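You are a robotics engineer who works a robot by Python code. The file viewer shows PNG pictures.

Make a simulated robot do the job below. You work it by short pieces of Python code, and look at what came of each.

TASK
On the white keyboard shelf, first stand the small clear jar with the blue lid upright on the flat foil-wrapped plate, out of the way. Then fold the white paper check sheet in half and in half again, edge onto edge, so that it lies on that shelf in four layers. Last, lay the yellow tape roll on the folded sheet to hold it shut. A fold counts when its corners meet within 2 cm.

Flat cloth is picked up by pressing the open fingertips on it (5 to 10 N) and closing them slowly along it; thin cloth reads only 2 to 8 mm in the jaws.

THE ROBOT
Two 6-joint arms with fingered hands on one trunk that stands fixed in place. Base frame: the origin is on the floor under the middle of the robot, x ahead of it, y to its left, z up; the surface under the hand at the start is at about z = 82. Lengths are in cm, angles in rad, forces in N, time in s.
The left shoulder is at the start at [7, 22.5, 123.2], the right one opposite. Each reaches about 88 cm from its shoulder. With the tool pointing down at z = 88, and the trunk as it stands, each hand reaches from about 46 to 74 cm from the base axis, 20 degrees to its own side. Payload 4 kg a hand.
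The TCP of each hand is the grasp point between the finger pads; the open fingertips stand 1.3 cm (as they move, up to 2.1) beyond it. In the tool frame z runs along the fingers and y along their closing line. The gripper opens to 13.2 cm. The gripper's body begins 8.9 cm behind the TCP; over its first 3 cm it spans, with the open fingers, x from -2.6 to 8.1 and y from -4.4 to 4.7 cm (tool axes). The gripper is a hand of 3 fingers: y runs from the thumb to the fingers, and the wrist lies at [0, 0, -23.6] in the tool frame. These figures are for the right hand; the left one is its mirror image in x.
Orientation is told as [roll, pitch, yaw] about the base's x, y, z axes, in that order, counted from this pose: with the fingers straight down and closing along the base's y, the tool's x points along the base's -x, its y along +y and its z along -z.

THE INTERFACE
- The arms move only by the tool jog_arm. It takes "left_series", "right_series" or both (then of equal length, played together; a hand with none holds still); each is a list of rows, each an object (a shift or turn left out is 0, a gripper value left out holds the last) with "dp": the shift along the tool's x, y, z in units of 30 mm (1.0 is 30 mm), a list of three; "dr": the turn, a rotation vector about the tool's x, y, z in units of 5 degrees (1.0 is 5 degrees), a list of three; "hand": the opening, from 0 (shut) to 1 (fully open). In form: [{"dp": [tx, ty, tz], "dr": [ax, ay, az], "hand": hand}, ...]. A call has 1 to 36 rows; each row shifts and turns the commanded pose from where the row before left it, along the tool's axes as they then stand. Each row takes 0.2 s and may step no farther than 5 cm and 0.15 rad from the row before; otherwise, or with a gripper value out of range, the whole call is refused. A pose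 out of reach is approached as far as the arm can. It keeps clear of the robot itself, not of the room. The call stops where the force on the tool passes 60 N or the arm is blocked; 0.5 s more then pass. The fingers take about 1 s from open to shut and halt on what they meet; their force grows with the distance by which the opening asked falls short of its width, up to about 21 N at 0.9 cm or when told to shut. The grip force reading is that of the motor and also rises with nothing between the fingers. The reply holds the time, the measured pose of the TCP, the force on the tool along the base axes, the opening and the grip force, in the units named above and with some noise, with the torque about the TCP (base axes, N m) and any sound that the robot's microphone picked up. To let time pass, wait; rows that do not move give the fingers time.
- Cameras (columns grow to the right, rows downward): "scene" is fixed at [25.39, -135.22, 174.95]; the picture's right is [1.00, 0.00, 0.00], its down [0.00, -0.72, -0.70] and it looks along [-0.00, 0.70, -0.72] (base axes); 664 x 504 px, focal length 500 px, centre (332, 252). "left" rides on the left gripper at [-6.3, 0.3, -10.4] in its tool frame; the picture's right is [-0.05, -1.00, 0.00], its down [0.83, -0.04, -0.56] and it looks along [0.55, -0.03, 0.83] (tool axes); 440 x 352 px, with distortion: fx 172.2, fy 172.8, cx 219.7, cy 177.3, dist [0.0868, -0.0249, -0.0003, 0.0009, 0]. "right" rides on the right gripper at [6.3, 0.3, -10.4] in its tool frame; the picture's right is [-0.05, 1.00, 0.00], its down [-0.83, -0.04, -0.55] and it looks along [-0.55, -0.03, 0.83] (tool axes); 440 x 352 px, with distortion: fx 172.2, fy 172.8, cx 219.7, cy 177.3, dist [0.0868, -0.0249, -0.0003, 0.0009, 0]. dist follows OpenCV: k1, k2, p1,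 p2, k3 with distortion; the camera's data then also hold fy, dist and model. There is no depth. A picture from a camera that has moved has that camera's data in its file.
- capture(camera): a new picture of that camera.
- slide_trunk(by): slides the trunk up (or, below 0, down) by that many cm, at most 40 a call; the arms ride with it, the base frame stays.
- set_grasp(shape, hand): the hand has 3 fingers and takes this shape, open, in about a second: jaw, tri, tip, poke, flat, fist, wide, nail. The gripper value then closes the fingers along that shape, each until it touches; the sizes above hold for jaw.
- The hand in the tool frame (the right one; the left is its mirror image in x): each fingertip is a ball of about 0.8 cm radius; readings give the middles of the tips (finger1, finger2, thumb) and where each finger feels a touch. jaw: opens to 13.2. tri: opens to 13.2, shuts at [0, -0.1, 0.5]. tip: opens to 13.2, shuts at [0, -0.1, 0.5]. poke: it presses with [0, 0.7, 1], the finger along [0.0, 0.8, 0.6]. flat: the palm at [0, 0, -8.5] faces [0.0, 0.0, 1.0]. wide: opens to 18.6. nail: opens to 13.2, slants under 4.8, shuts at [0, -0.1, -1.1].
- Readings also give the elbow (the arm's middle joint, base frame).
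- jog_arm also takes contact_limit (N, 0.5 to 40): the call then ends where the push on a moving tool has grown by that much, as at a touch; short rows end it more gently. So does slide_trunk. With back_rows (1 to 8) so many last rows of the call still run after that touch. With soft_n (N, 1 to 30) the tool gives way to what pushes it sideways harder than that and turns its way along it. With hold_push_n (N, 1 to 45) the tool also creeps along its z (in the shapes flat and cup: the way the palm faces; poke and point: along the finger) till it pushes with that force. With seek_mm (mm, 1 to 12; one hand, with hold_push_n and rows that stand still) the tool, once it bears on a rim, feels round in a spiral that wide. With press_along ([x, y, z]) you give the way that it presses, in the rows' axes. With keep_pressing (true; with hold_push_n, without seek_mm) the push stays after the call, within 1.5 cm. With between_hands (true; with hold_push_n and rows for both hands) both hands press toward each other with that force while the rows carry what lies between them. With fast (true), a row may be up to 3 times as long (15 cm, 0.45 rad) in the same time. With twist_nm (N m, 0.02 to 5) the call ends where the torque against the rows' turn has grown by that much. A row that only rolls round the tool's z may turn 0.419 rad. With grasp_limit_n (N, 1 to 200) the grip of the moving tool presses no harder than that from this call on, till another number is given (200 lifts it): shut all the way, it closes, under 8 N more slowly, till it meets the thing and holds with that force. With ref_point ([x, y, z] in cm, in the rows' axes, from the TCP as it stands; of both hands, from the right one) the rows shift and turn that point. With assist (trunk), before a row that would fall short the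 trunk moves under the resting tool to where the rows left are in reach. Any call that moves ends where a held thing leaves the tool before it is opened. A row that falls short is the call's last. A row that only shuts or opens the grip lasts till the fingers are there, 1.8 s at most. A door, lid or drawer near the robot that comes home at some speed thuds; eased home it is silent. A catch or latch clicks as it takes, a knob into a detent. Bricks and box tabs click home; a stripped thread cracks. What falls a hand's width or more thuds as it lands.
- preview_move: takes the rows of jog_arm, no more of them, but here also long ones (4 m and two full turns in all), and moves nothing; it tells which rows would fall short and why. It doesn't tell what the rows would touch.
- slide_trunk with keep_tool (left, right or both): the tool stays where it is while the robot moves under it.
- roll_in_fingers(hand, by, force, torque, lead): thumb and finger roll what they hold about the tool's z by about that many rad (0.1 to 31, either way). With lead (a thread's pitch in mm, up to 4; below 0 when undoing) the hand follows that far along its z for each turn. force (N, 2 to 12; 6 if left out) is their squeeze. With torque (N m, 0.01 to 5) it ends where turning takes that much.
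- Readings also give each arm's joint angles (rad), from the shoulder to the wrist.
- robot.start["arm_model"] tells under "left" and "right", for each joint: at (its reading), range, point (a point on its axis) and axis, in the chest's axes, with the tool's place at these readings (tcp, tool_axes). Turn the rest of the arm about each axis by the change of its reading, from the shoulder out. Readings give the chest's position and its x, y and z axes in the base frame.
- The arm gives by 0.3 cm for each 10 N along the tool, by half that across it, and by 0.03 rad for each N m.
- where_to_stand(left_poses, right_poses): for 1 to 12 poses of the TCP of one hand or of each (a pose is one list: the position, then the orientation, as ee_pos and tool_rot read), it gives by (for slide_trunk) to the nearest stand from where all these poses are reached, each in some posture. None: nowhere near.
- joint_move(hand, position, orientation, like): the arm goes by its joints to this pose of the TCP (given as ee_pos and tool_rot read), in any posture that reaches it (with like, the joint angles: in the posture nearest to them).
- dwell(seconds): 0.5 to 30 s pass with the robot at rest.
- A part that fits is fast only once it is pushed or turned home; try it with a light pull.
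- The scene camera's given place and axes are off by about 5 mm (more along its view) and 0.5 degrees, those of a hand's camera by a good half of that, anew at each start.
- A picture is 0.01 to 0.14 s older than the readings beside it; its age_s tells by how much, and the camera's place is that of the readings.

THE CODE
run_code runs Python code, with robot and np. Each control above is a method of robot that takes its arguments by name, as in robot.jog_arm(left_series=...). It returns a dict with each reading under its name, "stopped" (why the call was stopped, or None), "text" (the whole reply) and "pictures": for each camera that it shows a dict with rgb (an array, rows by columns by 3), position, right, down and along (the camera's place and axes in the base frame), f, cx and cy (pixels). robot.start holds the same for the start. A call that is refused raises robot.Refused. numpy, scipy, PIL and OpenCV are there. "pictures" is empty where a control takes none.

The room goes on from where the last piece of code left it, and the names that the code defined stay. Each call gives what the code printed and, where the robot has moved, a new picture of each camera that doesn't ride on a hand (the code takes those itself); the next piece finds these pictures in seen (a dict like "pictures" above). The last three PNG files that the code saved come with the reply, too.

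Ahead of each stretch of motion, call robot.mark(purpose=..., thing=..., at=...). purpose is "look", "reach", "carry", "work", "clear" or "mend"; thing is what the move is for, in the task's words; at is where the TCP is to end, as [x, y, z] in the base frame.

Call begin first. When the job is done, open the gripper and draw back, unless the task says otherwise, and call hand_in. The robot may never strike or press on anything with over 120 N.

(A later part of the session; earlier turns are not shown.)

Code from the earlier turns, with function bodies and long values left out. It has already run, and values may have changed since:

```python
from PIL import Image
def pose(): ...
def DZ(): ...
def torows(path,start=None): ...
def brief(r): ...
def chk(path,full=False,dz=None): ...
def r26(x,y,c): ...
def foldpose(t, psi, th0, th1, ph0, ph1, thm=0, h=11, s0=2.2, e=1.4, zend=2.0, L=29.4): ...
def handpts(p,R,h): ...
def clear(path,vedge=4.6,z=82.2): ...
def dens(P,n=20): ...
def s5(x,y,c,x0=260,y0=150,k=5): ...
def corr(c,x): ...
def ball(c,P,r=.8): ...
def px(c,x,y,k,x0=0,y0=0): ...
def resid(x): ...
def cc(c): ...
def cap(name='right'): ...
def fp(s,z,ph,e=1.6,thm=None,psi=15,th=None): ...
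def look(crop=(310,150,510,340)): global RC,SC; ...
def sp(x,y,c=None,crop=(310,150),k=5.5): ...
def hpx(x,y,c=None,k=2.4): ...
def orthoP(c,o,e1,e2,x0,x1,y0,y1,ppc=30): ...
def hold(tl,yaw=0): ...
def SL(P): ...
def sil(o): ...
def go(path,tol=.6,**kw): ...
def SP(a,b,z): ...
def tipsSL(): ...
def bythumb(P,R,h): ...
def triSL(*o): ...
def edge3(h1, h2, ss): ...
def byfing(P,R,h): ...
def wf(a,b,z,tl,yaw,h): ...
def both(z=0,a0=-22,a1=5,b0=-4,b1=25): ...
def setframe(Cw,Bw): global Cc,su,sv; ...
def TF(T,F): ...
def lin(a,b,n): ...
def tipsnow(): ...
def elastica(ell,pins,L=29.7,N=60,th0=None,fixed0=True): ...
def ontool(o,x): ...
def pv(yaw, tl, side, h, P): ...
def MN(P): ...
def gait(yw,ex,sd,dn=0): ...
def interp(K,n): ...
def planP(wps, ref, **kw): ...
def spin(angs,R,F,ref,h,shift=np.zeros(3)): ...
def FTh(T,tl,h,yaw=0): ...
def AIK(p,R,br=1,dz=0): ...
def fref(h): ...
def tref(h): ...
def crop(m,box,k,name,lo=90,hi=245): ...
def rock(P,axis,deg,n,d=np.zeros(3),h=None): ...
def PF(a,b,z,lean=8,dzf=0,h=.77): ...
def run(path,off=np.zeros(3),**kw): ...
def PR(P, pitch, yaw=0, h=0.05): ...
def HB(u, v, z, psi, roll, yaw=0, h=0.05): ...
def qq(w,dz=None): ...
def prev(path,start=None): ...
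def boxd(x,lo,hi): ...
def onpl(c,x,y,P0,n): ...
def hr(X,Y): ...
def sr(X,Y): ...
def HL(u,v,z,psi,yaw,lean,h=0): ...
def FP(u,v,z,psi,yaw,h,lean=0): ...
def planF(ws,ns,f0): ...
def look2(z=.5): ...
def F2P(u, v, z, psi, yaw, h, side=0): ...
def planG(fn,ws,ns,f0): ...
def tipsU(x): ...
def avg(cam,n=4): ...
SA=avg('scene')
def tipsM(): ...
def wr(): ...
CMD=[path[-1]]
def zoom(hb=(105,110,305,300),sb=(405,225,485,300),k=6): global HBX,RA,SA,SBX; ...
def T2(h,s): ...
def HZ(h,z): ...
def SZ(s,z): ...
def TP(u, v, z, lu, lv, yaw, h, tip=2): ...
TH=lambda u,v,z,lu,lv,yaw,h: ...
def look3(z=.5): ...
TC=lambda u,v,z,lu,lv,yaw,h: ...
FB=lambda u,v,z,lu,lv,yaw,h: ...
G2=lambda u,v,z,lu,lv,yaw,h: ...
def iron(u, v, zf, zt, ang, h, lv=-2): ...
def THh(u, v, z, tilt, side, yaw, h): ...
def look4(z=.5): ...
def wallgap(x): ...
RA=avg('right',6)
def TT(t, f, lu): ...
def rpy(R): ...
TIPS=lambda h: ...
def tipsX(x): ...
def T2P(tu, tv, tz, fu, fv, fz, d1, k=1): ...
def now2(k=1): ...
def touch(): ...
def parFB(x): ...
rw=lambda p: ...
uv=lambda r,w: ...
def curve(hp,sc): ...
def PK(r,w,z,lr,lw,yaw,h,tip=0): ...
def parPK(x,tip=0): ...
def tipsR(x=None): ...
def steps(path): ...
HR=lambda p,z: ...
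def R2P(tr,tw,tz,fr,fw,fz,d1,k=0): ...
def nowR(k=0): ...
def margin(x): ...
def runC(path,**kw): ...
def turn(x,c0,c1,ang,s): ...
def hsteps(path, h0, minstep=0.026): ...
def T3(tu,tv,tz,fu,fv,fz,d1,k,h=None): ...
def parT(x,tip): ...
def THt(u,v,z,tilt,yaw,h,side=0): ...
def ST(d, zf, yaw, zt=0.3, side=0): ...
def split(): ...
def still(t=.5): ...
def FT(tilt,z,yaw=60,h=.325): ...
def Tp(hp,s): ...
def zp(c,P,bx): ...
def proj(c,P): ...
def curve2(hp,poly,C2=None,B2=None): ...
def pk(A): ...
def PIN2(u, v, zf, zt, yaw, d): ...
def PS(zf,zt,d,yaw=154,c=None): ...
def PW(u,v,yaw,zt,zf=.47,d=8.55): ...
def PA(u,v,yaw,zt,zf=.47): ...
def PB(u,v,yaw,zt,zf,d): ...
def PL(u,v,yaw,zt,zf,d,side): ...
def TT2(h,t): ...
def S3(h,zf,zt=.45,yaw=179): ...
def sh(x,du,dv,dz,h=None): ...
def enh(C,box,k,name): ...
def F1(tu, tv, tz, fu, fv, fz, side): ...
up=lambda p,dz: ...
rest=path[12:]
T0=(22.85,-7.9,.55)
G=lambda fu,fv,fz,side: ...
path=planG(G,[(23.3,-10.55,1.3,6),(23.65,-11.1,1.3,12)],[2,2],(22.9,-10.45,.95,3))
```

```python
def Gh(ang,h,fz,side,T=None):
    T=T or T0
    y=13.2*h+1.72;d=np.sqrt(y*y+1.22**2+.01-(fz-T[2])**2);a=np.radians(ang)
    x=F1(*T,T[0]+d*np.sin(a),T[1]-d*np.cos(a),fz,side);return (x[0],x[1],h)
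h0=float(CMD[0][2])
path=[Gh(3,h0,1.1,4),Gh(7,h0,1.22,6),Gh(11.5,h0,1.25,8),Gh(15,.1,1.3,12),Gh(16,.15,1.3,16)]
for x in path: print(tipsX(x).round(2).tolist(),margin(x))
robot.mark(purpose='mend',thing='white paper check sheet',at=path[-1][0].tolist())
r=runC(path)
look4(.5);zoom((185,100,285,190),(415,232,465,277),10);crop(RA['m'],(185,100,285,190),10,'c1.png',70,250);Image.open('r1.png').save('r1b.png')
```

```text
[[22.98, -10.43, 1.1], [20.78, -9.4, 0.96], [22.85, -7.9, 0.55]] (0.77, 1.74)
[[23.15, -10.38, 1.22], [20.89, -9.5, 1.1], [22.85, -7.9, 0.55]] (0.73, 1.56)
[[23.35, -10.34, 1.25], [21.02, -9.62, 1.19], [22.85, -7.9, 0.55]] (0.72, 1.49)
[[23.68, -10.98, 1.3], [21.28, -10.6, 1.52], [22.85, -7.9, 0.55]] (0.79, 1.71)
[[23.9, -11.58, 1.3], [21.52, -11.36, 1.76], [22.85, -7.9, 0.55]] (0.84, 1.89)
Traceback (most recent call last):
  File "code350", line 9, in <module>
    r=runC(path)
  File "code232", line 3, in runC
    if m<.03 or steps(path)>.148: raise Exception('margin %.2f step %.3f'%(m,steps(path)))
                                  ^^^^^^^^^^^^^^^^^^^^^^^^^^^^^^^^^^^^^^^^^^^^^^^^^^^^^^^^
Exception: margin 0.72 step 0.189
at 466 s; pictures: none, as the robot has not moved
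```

```python
path=[Gh(3,h0,1.1,4),Gh(7,h0,1.2,6),Gh(11.5,h0,1.22,8),Gh(14,h0,1.22,10),Gh(14.5,.09,1.3,12),Gh(15.5,.145,1.3,16)]
print(steps(path))
r=runC(path)
look4(.5);zoom((185,100,285,190),(415,232,465,277),10);crop(RA['m'],(185,100,285,190),10,'c1.png',70,250);Image.open('r1.png').save('r1b.png')
```

```text
0.129
t 468.0 stop None w 2.23 gf 5.6 q [2.119, 0.442, 0.0, 1.662, 1.895, 0.545, -1.545]
[[23.66, -11.44, 1.71], [21.35, -11.33, 2.14], [22.8, -7.85, 1.02]] ('F uvz', array([-0.1, -1.8, 10.1]), 'M uvz', array([ 0.13, -0.01, -0.02])) mean None touch [-, -, [0.43, -2.09, 1.36]]
at 468 s; pictures: scene, c2.png, c1.png, r1b.png
```

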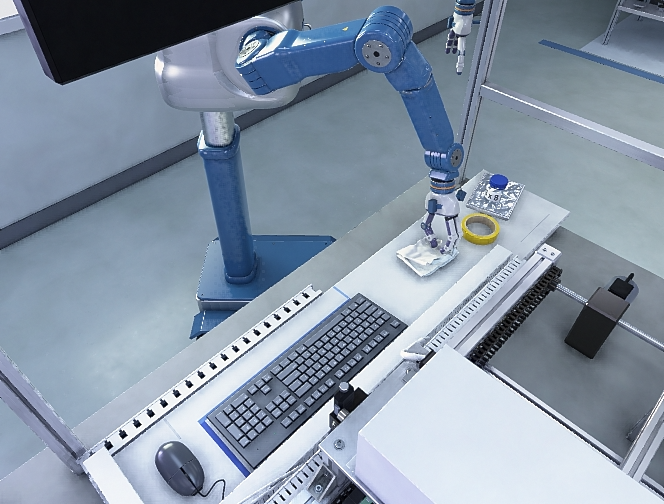

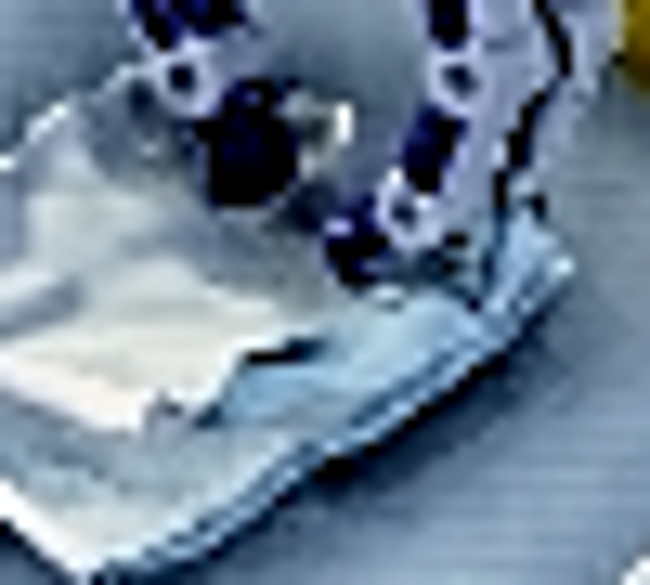

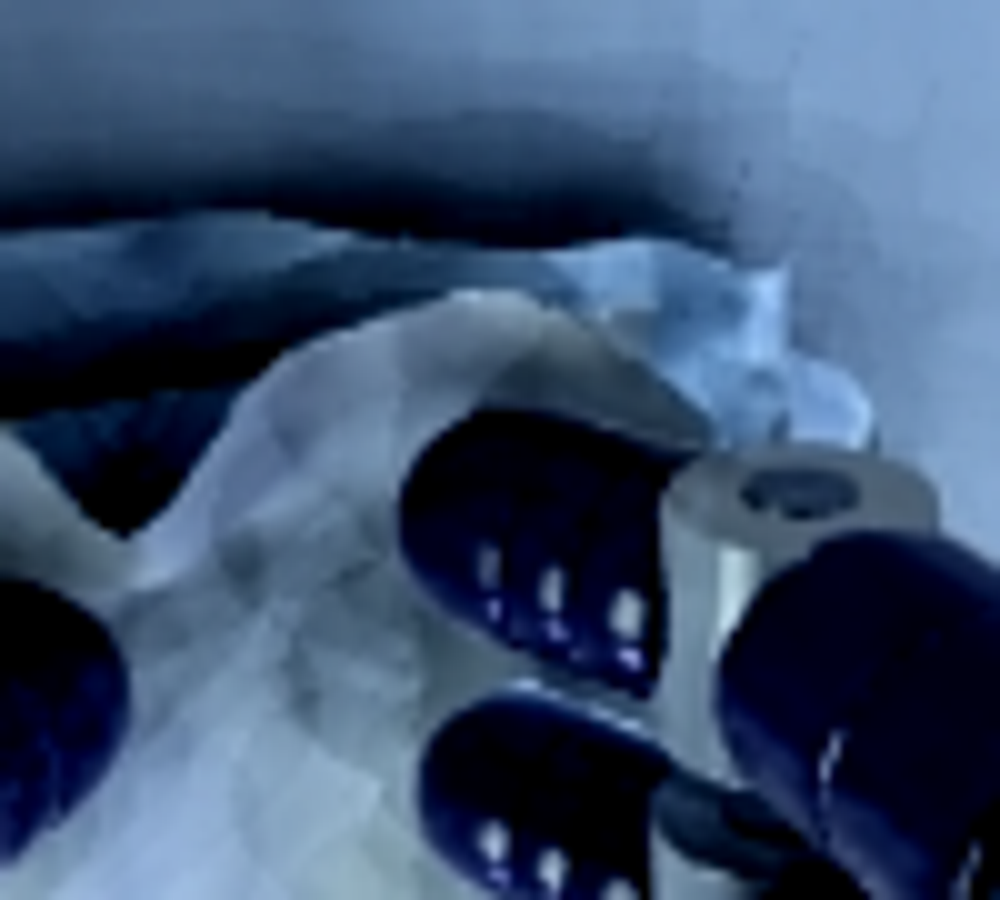

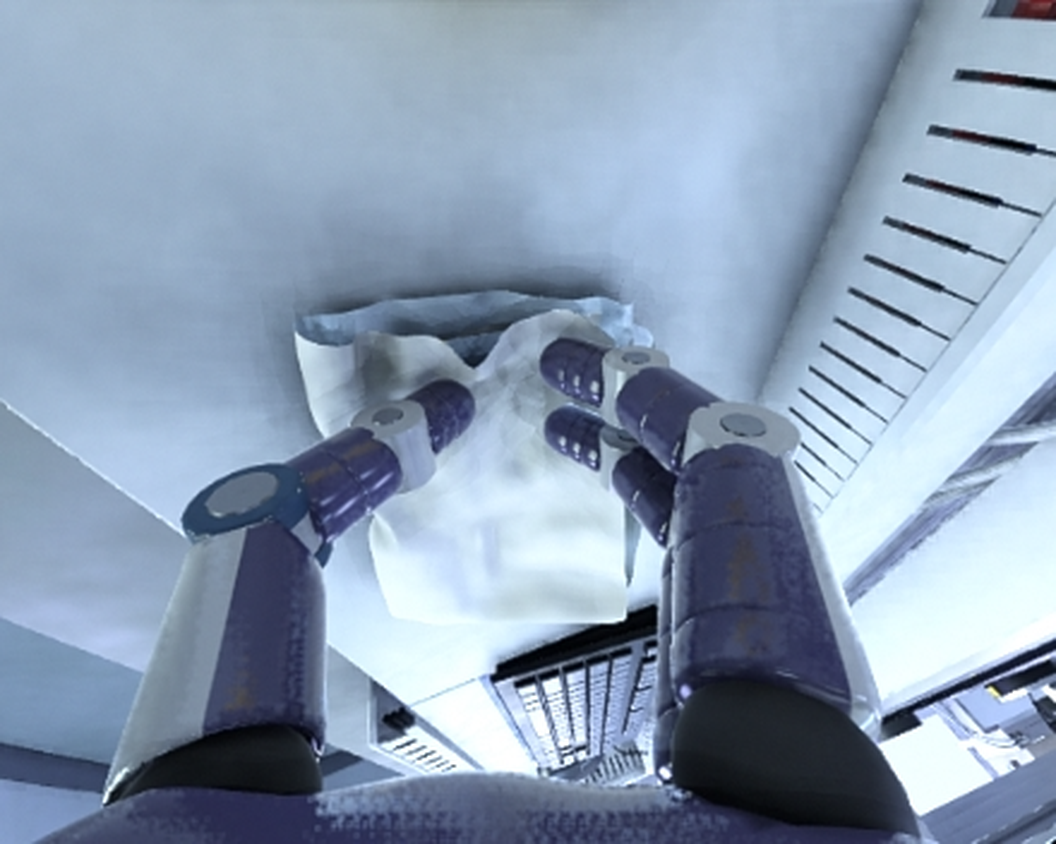

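```python
for n,h,s in [('A',(785,265),(572,262)),('Dp',(785,355),(550,240)),('D',(712,440),(505,185)),('out',(870,410),(545,280))]: print(n,T2(h,s))
for n,h in [('A',(785,265)),('A1',(650,312)),('Dp',(783,352)),('base',(670,370)),('D?',(712,440)),('hl',(560,320)),('bulge',(480,292)),('foldend',(-620,300))]:
    print(n,[HZ(h,z).tolist() for z in (.5,1,1.5,2,2.5,3)])
enh(RA,(228,115,276,165),16,'e1.png');enh(SA,(438,236,466,266),26,'e3.png')
```

```text
A (array([ 25. , -13.9,   1. ]), 0.03)
Dp (array([ 24.7, -13.5,   1.6]), 0.1)
D (array([ 24.7, -12.5,   2.4]), 0.26)
out (array([ 23.9, -14.2,   1.5]), 0.25)
A [[24.7, -14.2], [25.0, -13.9], [25.3, -13.6], [25.7, -13.3], [26.0, -13.0], [26.3, -12.8]]
A1 [[24.6, -13.1], [24.9, -12.9], [25.3, -12.7], [25.6, -12.4], [25.9, -12.2], [26.3, -12.0]]
Dp [[23.9, -14.2], [24.3, -14.0], [24.7, -13.7], [25.0, -13.4], [25.4, -13.1], [25.8, -12.8]]
base [[24.1, -13.3], [24.4, -13.1], [24.8, -12.8], [25.1, -12.6], [25.5, -12.3], [25.9, -12.1]]
D? [[23.3, -13.7], [23.7, -13.4], [24.1, -13.2], [24.5, -12.9], [24.9, -12.6], [25.3, -12.4]]
hl [[24.7, -12.4], [25.1, -12.2], [25.4, -12.0], [25.7, -11.8], [26.0, -11.6], [26.4, -11.4]]
bulge [[25.1, -11.8], [25.4, -11.7], [25.7, -11.5], [26.0, -11.3], [26.4, -11.2], [26.7, -11.0]]
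foldend [[26.8, -5.3], [27.0, -5.4], [27.2, -5.6], [27.5, -5.7], [27.7, -5.9], [27.9, -6.0]]
at 468 s; pictures: e1.png, e3.png
```

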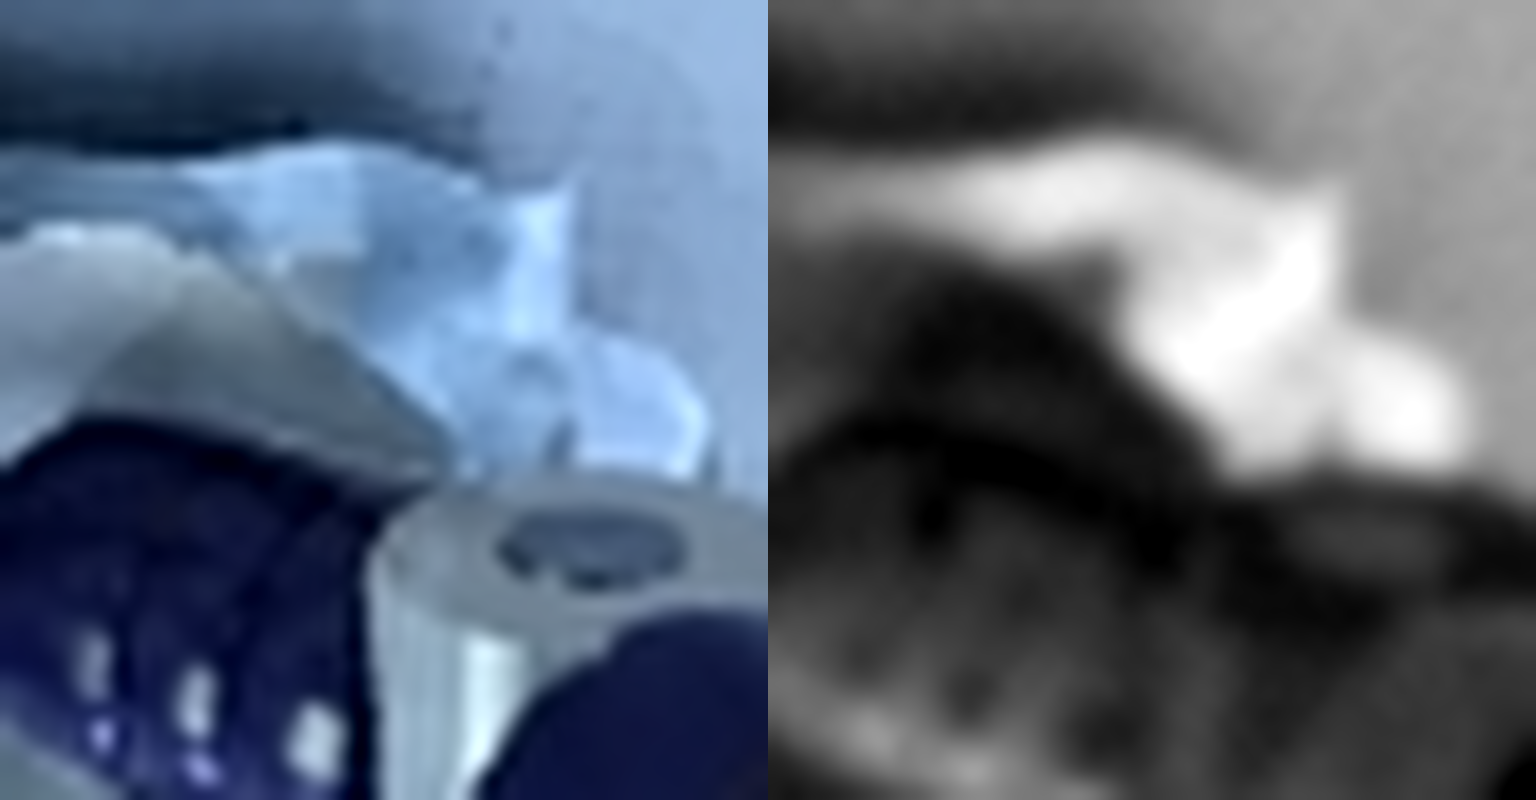

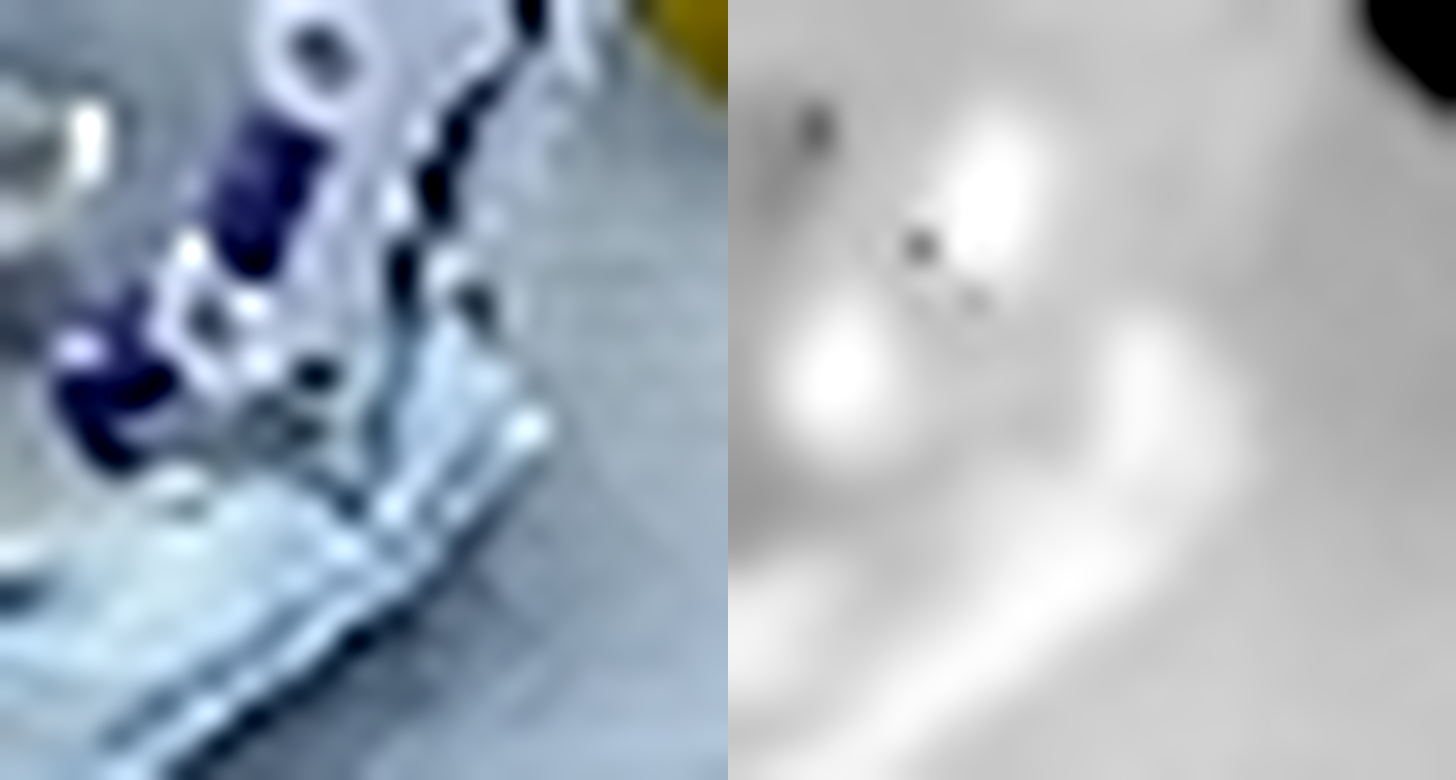

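```python
T1=(22.85,-7.9,.85)
path=[Gh(15.5,.145,1.45,18,(22.85,-7.9,.75)),Gh(15.5,.145,1.5,20,T1),Gh(15.5,.145,1.5,22,T1),Gh(15.5,.145,1.5,23,T1)]
r=runC(path)
print(r['text'][:1500])
```

```text
t 469.2 stop None w 1.55 gf 1.0 q [2.061, 0.342, 0.0, 1.597, 1.99, 0.651, -1.56]
[[23.82, -11.14, 1.26], [21.61, -10.81, 1.94], [22.84, -8.24, 0.96]] ('F uvz', array([0.2, 0.6, 3.3]), 'M uvz', array([0.02, 0.01, 0.03])) mean None touch [-, -, [0.57, -1.63, 1.26]]
time: 469.2
left_ee_pos: [65.85, 22.52, 102.17]
left_tool_rot: [0.001, 0.004, 0.002]
left_force: [0.8, 0.7, 0.2]
left_moment: [-0.03, 0.0, -0.02]
left_gripper_width: 13.22
left_grasp_force: 0.1
left_shape: jaw
left_fingertips: [[-1.16, 7.42, 0.53], [1.18, 7.47, 0.56], [0.04, -7.56, 0.45]]
left_joint angles: [2.244, 0.0, 0.0, 1.162, 0.0, -1.066, 1.571]
left_elbow: [34.02, 22.6, 139.61]
right_ee_pos: [53.33, -44.29, 83.81]
right_tool_rot: [0.334, -0.308, -2.497]
right_force: [-0.3, 0.6, 3.3]
right_moment: [0.01, 0.02, 0.03]
right_gripper_width: 1.55
right_grasp_force: 1.0
right_shape: jaw
right_fingertips: [[1.23, 1.34, 0.5], [-1.1, 1.32, 0.52], [0.01, -1.47, 0.26]]
right_touch: [-, -, [0.57, -1.63, 1.26]]
right_joint angles: [2.061, 0.342, 0.0, 1.597, 1.99, 0.651, -1.56]
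right_elbow: [35.19, -33.46, 133.49]
right joints allow a turn about the tool's z of: [4.538, -1.222]
trunk travel left (down, up): [-74.9, 9.1]
chest position: [2.25, 0.12, 121.62]
chest axes: [[0.9998, 0.0, -0.019], [0.0, 1.0, -0.0004], [0.019, 0.0004, 0.9998]]
at 469 s; pictures: scene
```

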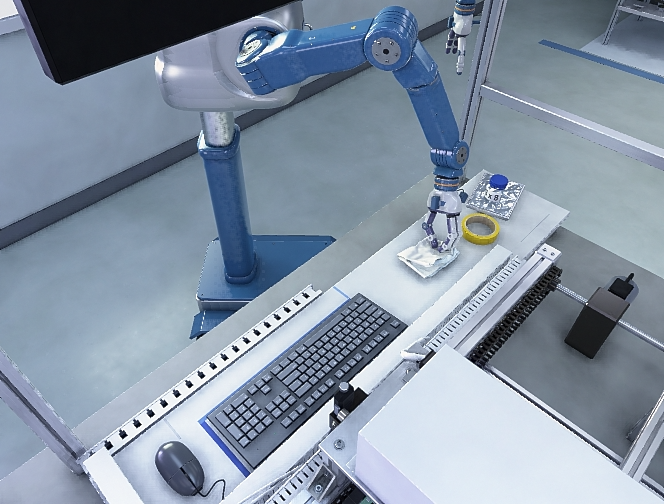

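```python
look4(.5);zoom((185,100,285,190),(415,232,465,277),10);crop(RA['m'],(185,100,285,190),10,'c1.png',70,250);Image.open('r1.png').save('r1b.png')
```

```text
at 469 s; pictures: c2.png, c1.png, r1b.png
```

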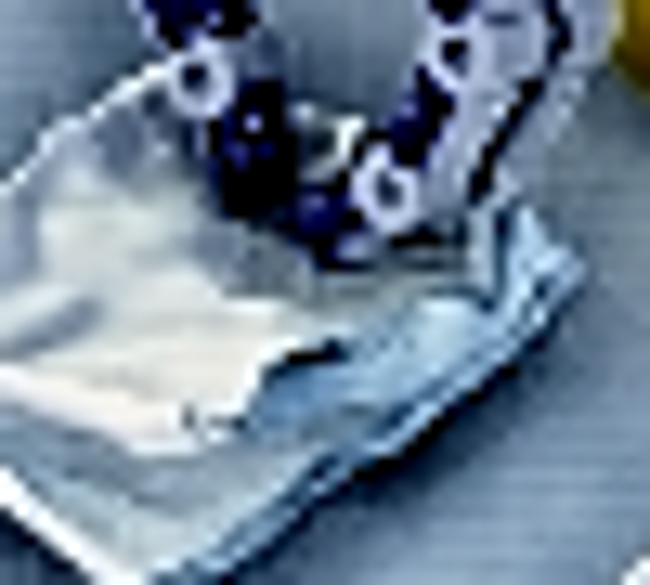

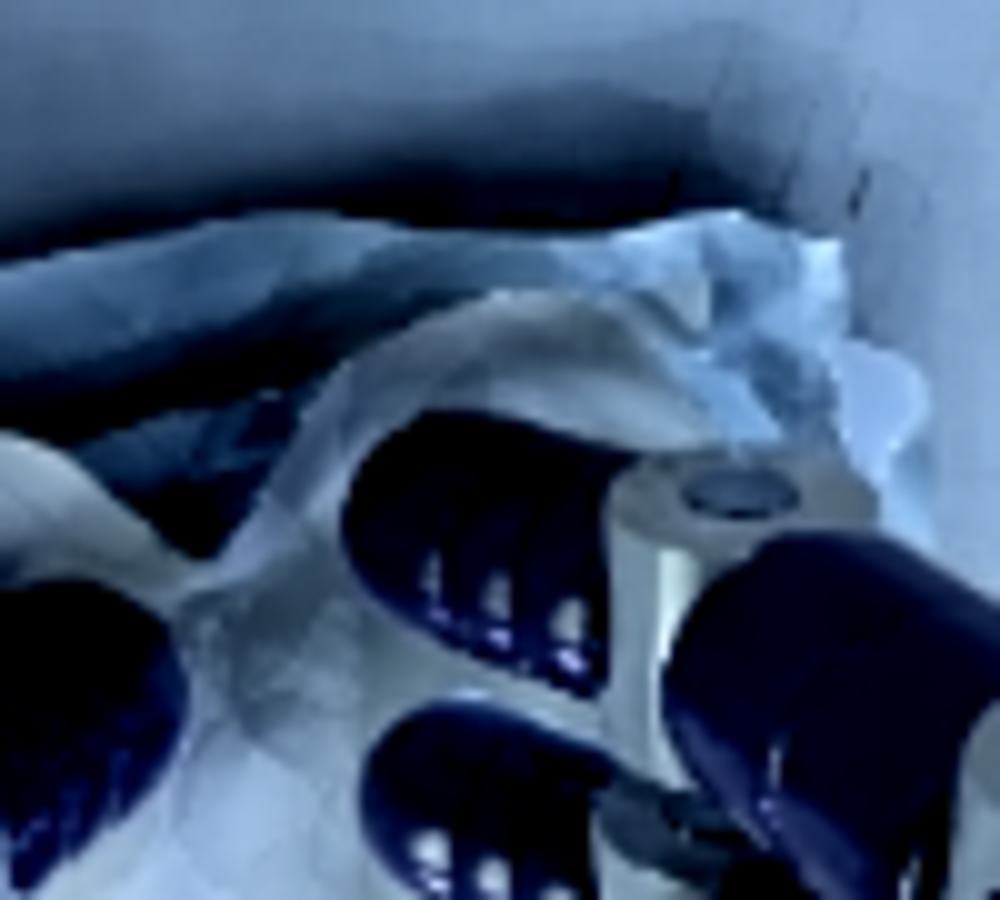

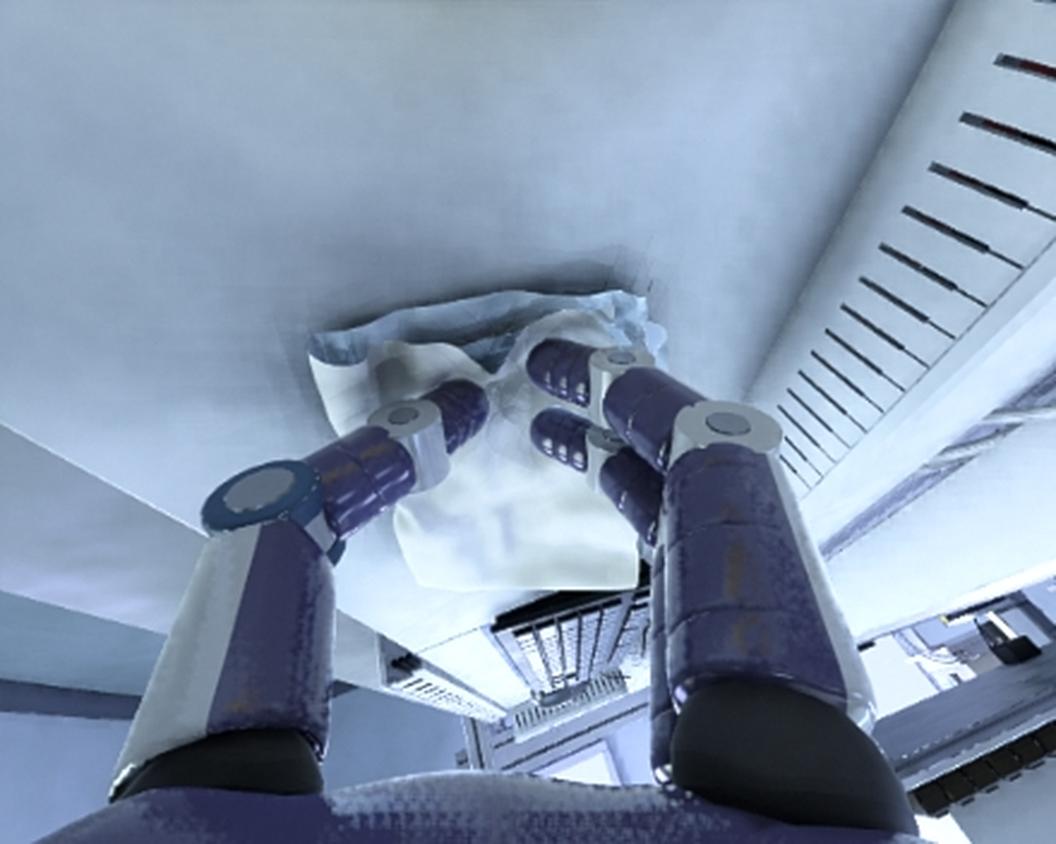

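```python
T1=(22.85,-8.15,.72)
ang=20
path=[Gh(19,.19,1.3,25,T1),Gh(ang,.245,1.25,26,T1),Gh(ang+1,.30,1.15,27,T1),Gh(ang+1.5,.355,1.1,27,T1),Gh(ang+1.5,.41,1.1,27,T1)]
last=path[-1]
path+=[sh(last,0,0,.7,.46),sh(last,.1,0,2.2,.46),sh(last,.5,-.3,4,.46),sh(last,1,-.8,5,.46)]
for x in path: print(tipsX(x).round(2).tolist(),margin(x),wallgap((x[0],x[1],x[2]+.23)),handpts(*x)[-1].round(1))
print(steps(path))
```

```text
[[24.27, -12.28, 1.3], [22.0, -12.21, 2.18], [22.85, -8.15, 0.72]] (0.73, 2.06) 5.51 [33.6 -7.3 91.1  2.5]
[[24.59, -12.92, 1.25], [22.35, -13.0, 2.21], [22.85, -8.15, 0.72]] (0.71, 2.12) 4.74 [33.9 -7.4 90.9  2.5]
[[24.93, -13.56, 1.15], [22.73, -13.77, 2.18], [22.85, -8.15, 0.72]] (0.68, 2.18) 3.95 [34.2 -7.6 90.6  2.5]
[[25.24, -14.21, 1.1], [23.06, -14.51, 2.15], [22.85, -8.15, 0.72]] (0.64, 2.22) 3.2 [34.3 -7.8 90.5  2.5]
[[25.5, -14.87, 1.1], [23.33, -15.22, 2.16], [22.85, -8.15, 0.72]] (0.62, 2.24) 2.48 [34.5 -8.1 90.5  2.5]
[[25.57, -15.19, 1.85], [23.4, -15.54, 2.91], [22.78, -7.83, 1.37]] (0.62, 2.24) 2.16 [34.5 -8.1 91.2  2.5]
[[25.67, -15.19, 3.35], [23.5, -15.54, 4.41], [22.88, -7.83, 2.87]] (0.62, 2.24) 2.51 [34.6 -8.1 92.7  2.5]
[[26.07, -15.49, 5.15], [23.9, -15.84, 6.21], [23.28, -8.13, 4.67]] (0.6, 2.26) 3.23 [35.  -8.4 94.5  2.5]
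[[26.57, -15.99, 6.15], [24.4, -16.34, 7.21], [23.78, -8.63, 5.67]] (0.58, 2.28) 12.92 [35.5 -8.9 95.5  2.5]
0.118
at 469 s; pictures: none, as the robot has not moved
```

```python
robot.mark(purpose='mend',thing='white paper check sheet',at=path[-1][0].tolist())
r=runC(path)
look4(.5)
```

```text
t 471.4 stop None w 6.16 gf 0.0 q [2.072, 0.295, 0.0, 1.393, 2.283, 0.857, -2.162]
[[26.43, -16.04, 6.15], [24.36, -16.34, 7.19], [23.77, -8.53, 5.68]] ('F uvz', array([-0.6,  0.4,  0.5]), 'M uvz', array([-0.02,  0.01,  0.03])) mean None touch None
at 471 s; pictures: scene, r1.png, s.png, o1.png
```

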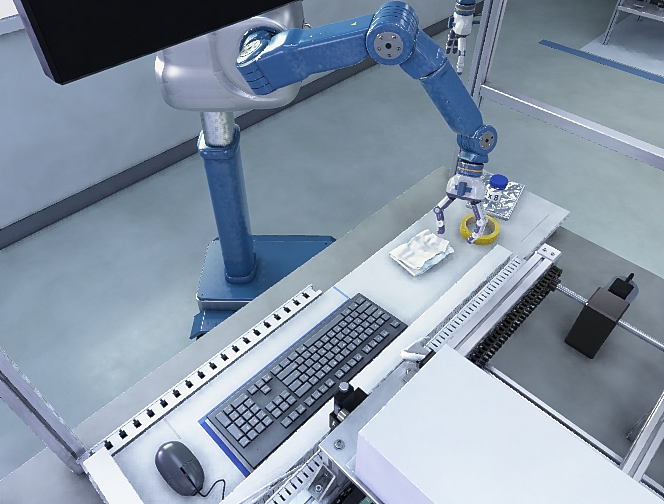

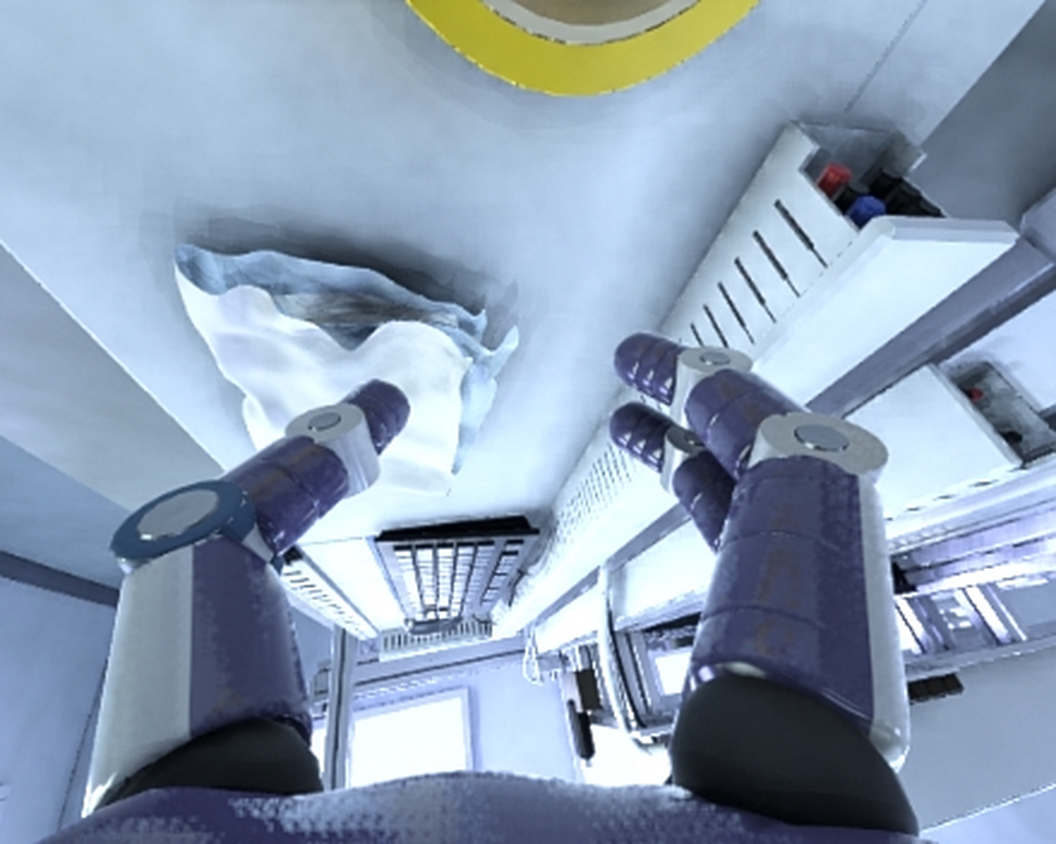

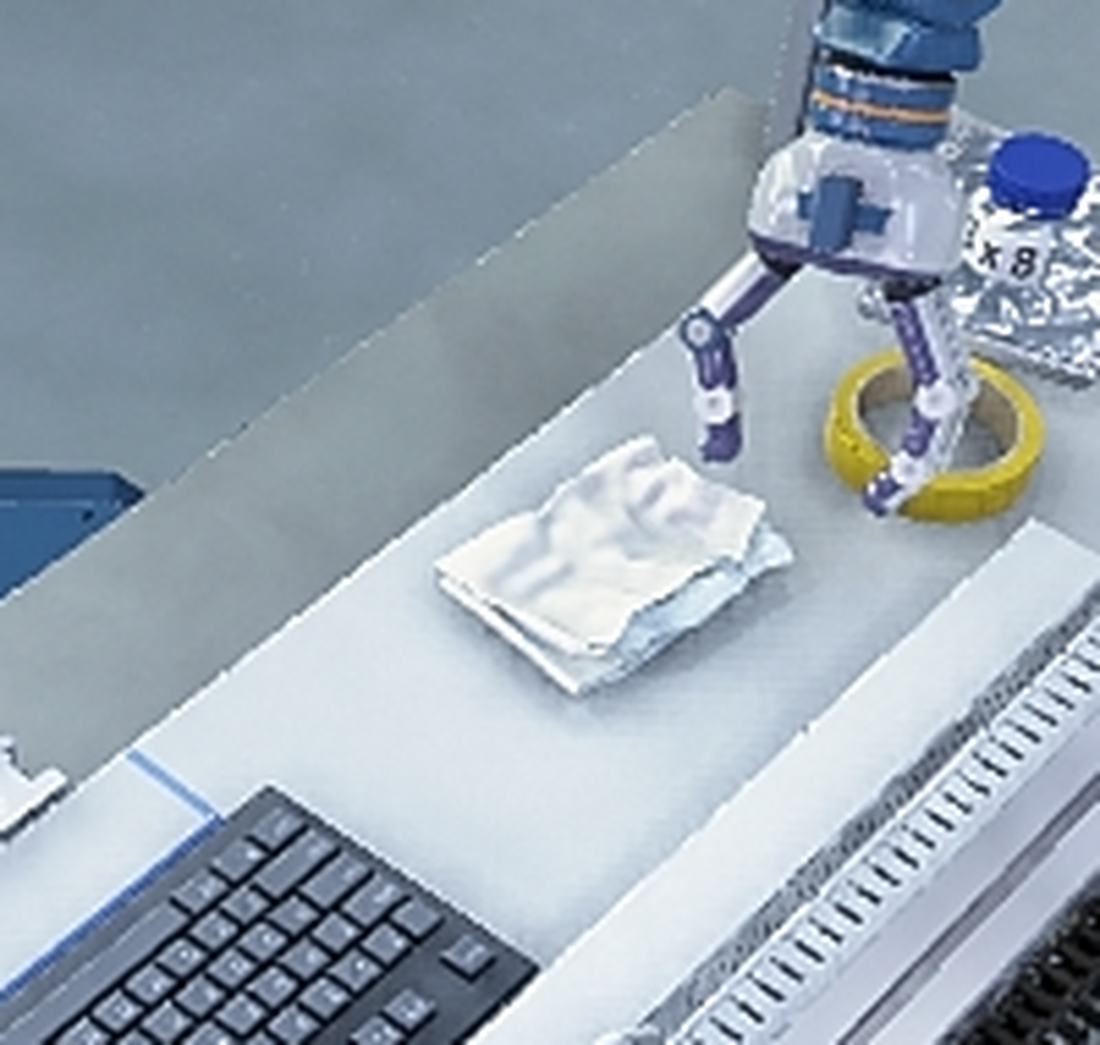

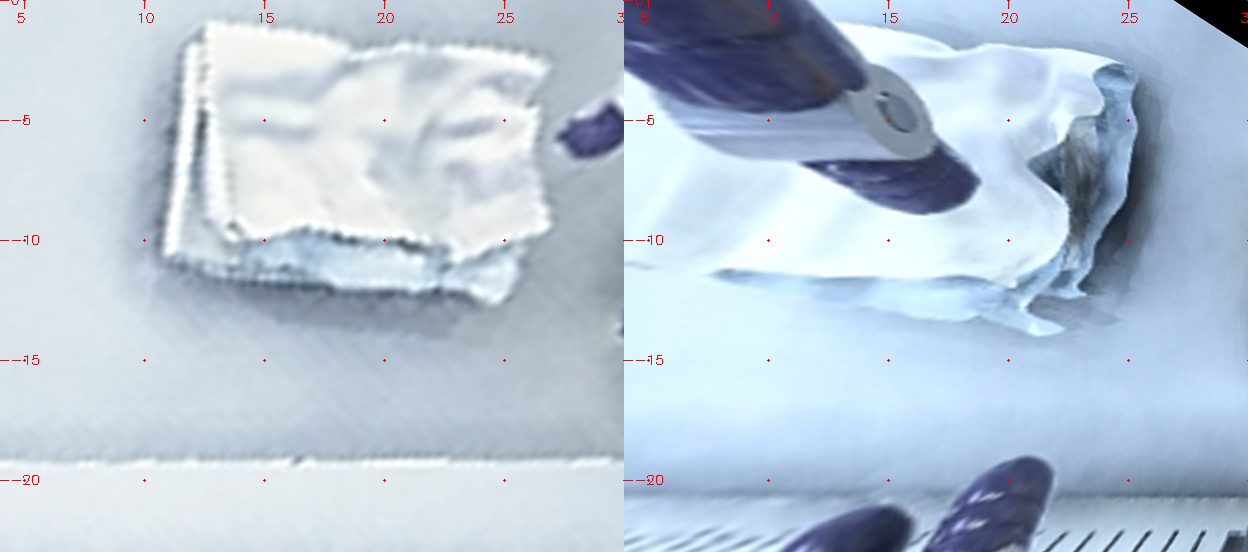

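```python
zoom((160,112,230,182),(415,227,465,272),14);crop(RA['m'],(160,112,230,182),14,'c1.png',110,255);enh(RA,(178,120,222,170),17,'e1.png')
```

```text
at 471 s; pictures: c2.png, c1.png, e1.png
```

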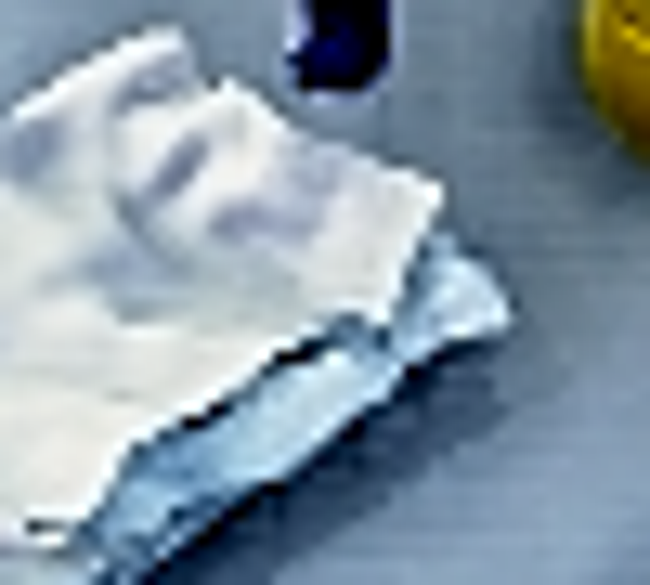

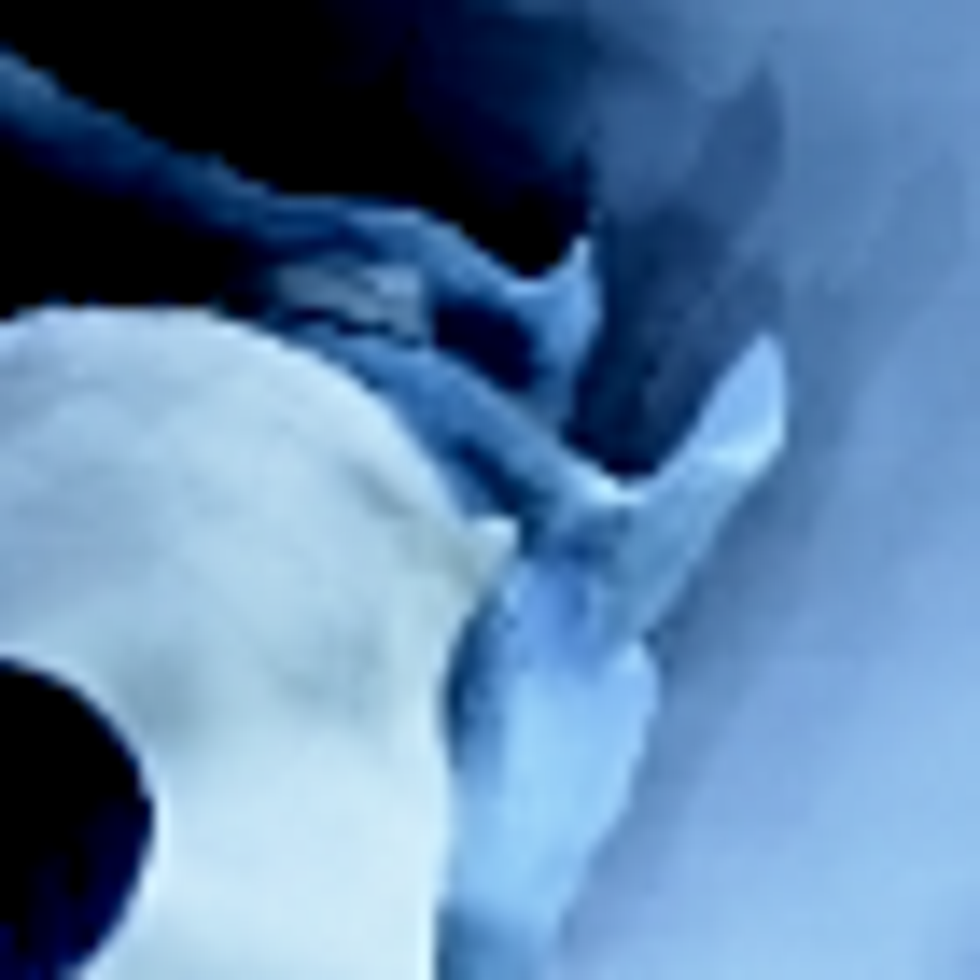

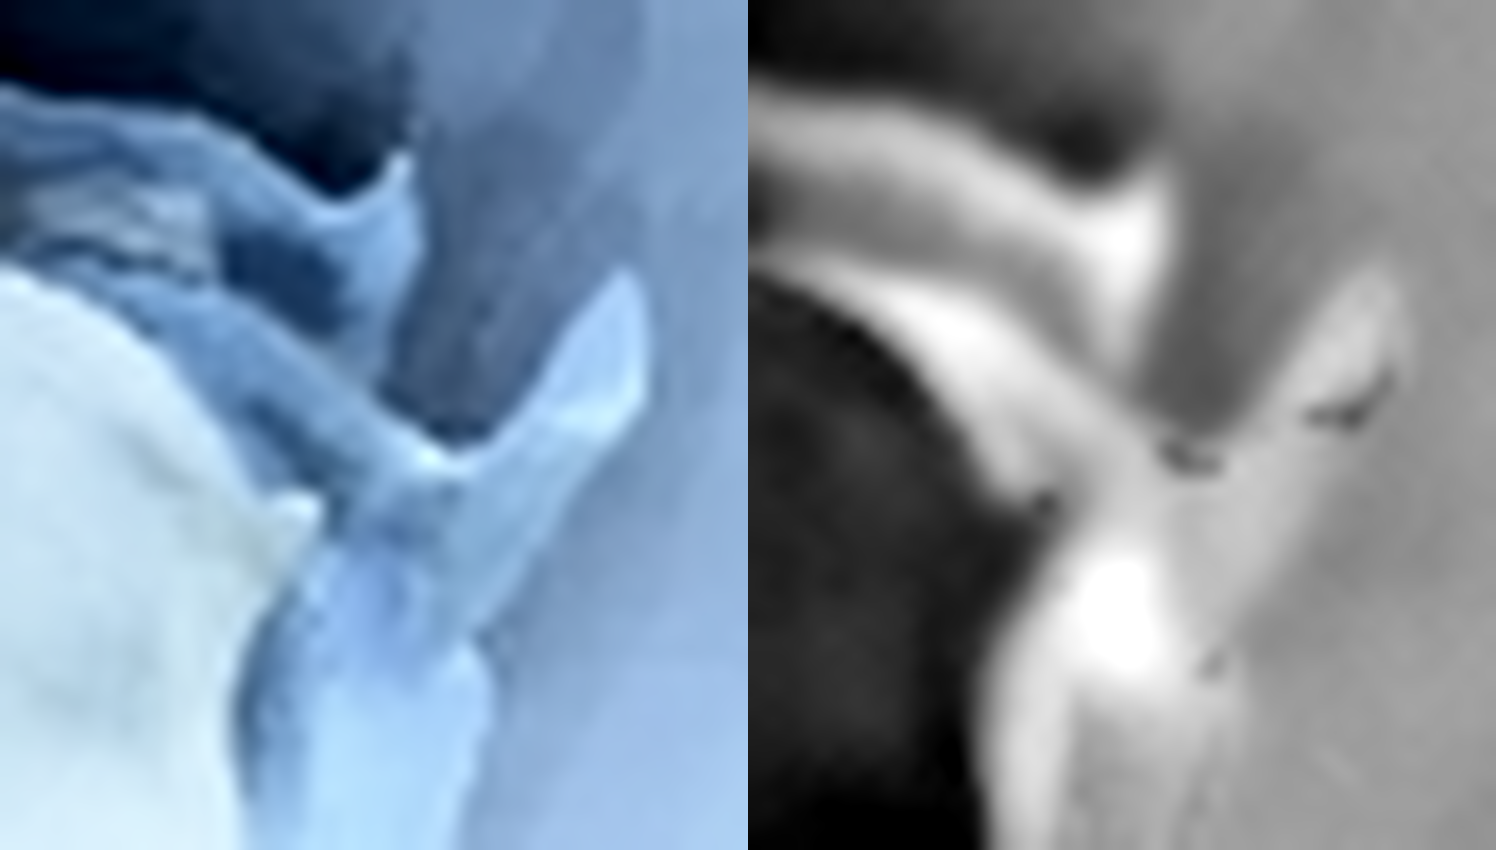

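```python
for n,h,s in [('Dp',(770,335),(510,322)),('D',(512,522),(440,188)),('crest',(630,490),(462,255)),('A',(585,240),(480,278)),('A',(585,240),(465,255)),('hr',(450,690),(375,325))]: print(n,T2(h,s))
for n,h in [('A',(585,240)),('A1',(415,272)),('Dp',(770,335)),('base',(440,350)),('crest',(630,490)),('D',(512,522)),('bulge',(180,310))]:
    print(n,[HZ(h,z).tolist() for z in (1,1.5,2,2.5,3,3.5,4)])
```

```text
Dp (array([ 23.6, -13.3,   1.7]), 0.06)
D (array([ 23.8, -11.2,   3.6]), 0.23)
crest (array([ 23.3, -12.1,   2.9]), 0.14)
A (array([ 24.2, -12.1,   1.6]), 0.01)
A (array([ 24.4, -11.8,   1.9]), 0.24)
hr (array([ 20.9, -11.5,   2.5]), 0.26)
A [[23.7, -12.2], [24.2, -12.1], [24.6, -12.0], [25.1, -11.9], [25.6, -11.8], [26.0, -11.7], [26.5, -11.6]]
A1 [[23.4, -11.1], [23.9, -11.0], [24.3, -11.0], [24.8, -10.9], [25.3, -10.9], [25.8, -10.8], [26.3, -10.8]]
Dp [[22.8, -13.6], [23.3, -13.4], [23.8, -13.3], [24.3, -13.1], [24.8, -13.0], [25.3, -12.8], [25.8, -12.7]]
base [[22.7, -11.3], [23.2, -11.2], [23.7, -11.1], [24.2, -11.1], [24.7, -11.0], [25.2, -11.0], [25.7, -10.9]]
crest [[21.2, -12.7], [21.8, -12.6], [22.4, -12.5], [22.9, -12.4], [23.5, -12.3], [24.1, -12.1], [24.6, -12.0]]
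D [[20.9, -11.8], [21.4, -11.8], [22.0, -11.7], [22.6, -11.6], [23.2, -11.5], [23.8, -11.4], [24.4, -11.4]]
bulge [[23.0, -9.5], [23.5, -9.6], [24.0, -9.6], [24.5, -9.6], [25.0, -9.6], [25.5, -9.6], [26.0, -9.6]]
at 471 s; pictures: none, as the robot has not moved
```

```python
xl=PIN2(22.2,-7.5,.58,.85,11.5,7.6);pl=np.array(parFB(xl));print(pl.round(2),tipsX(xl).round(2),margin(xl),wallgap(xl))
p=np.array(parFB(CMD[0]));print(p.round(2))
m1=np.array([23.8,-11.6,7.2,12,6,120,.45]);m2=up(pl,5.6)
path=planG(FB,[m1,m2,up(pl,3.4),up(pl,1.2)],[11,18,3,3],p)
print(len(path),steps(path),min(margin(x)[0] for x in path),min(wallgap(x) for x in path),min(tipsX(x)[:,2].min() for x in path[:29]))
prev(path,CMD[0][:2])
```

```text
[ 22.94 -11.15   1.18  -0.26   1.26  11.5    0.45] [[ 21.    -7.74   0.58]
 [ 23.4   -7.26   0.58]
 [ 23.72 -14.95   0.85]] (0.23, 2.63) 3.85
[ 24.83 -12.35   6.6   23.82  13.26 191.26   0.46]
35 0.141 0.26 3.85 5.537157002237834
every row is in reach
at 471 s; pictures: scene
```

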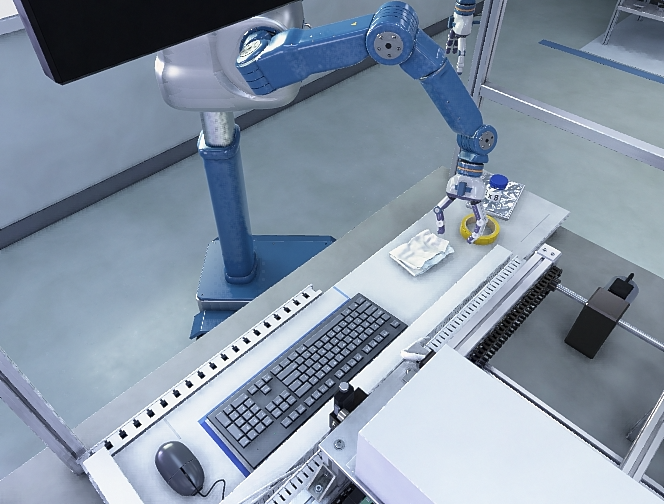

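```python
RAtop,HBXtop=RA,HBX
robot.mark(purpose='mend',thing='white paper check sheet',at=path[-1][0].tolist())
k=15;print(np.round(parFB(path[k-1]),1));rest=path[k:]
r=runC(path[:k])
look4(.5)
zoom((170,115,270,205),(415,227,465,272),10);crop(RA['m'],(170,115,270,205),10,'c1.png',110,255);Image.open('r1.png').save('r1b.png')
```

```text
[ 23.5 -11.5   7.2   8.4   4.5  91.2   0.4]
t 474.8 stop None w 5.96 gf 0.1 q [2.206, 0.52, 0.0, 1.482, 2.433, 0.742, -0.686]
[[19.53, -12.75, 6.95], [19.45, -10.36, 6.86], [27.11, -11.46, 6.04]] ('F uvz', array([-0.1, -0.4, -0.1]), 'M uvz', array([-0.01,  0.01, -0.04])) mean None touch None
at 475 s; pictures: scene, c2.png, c1.png, r1b.png
```

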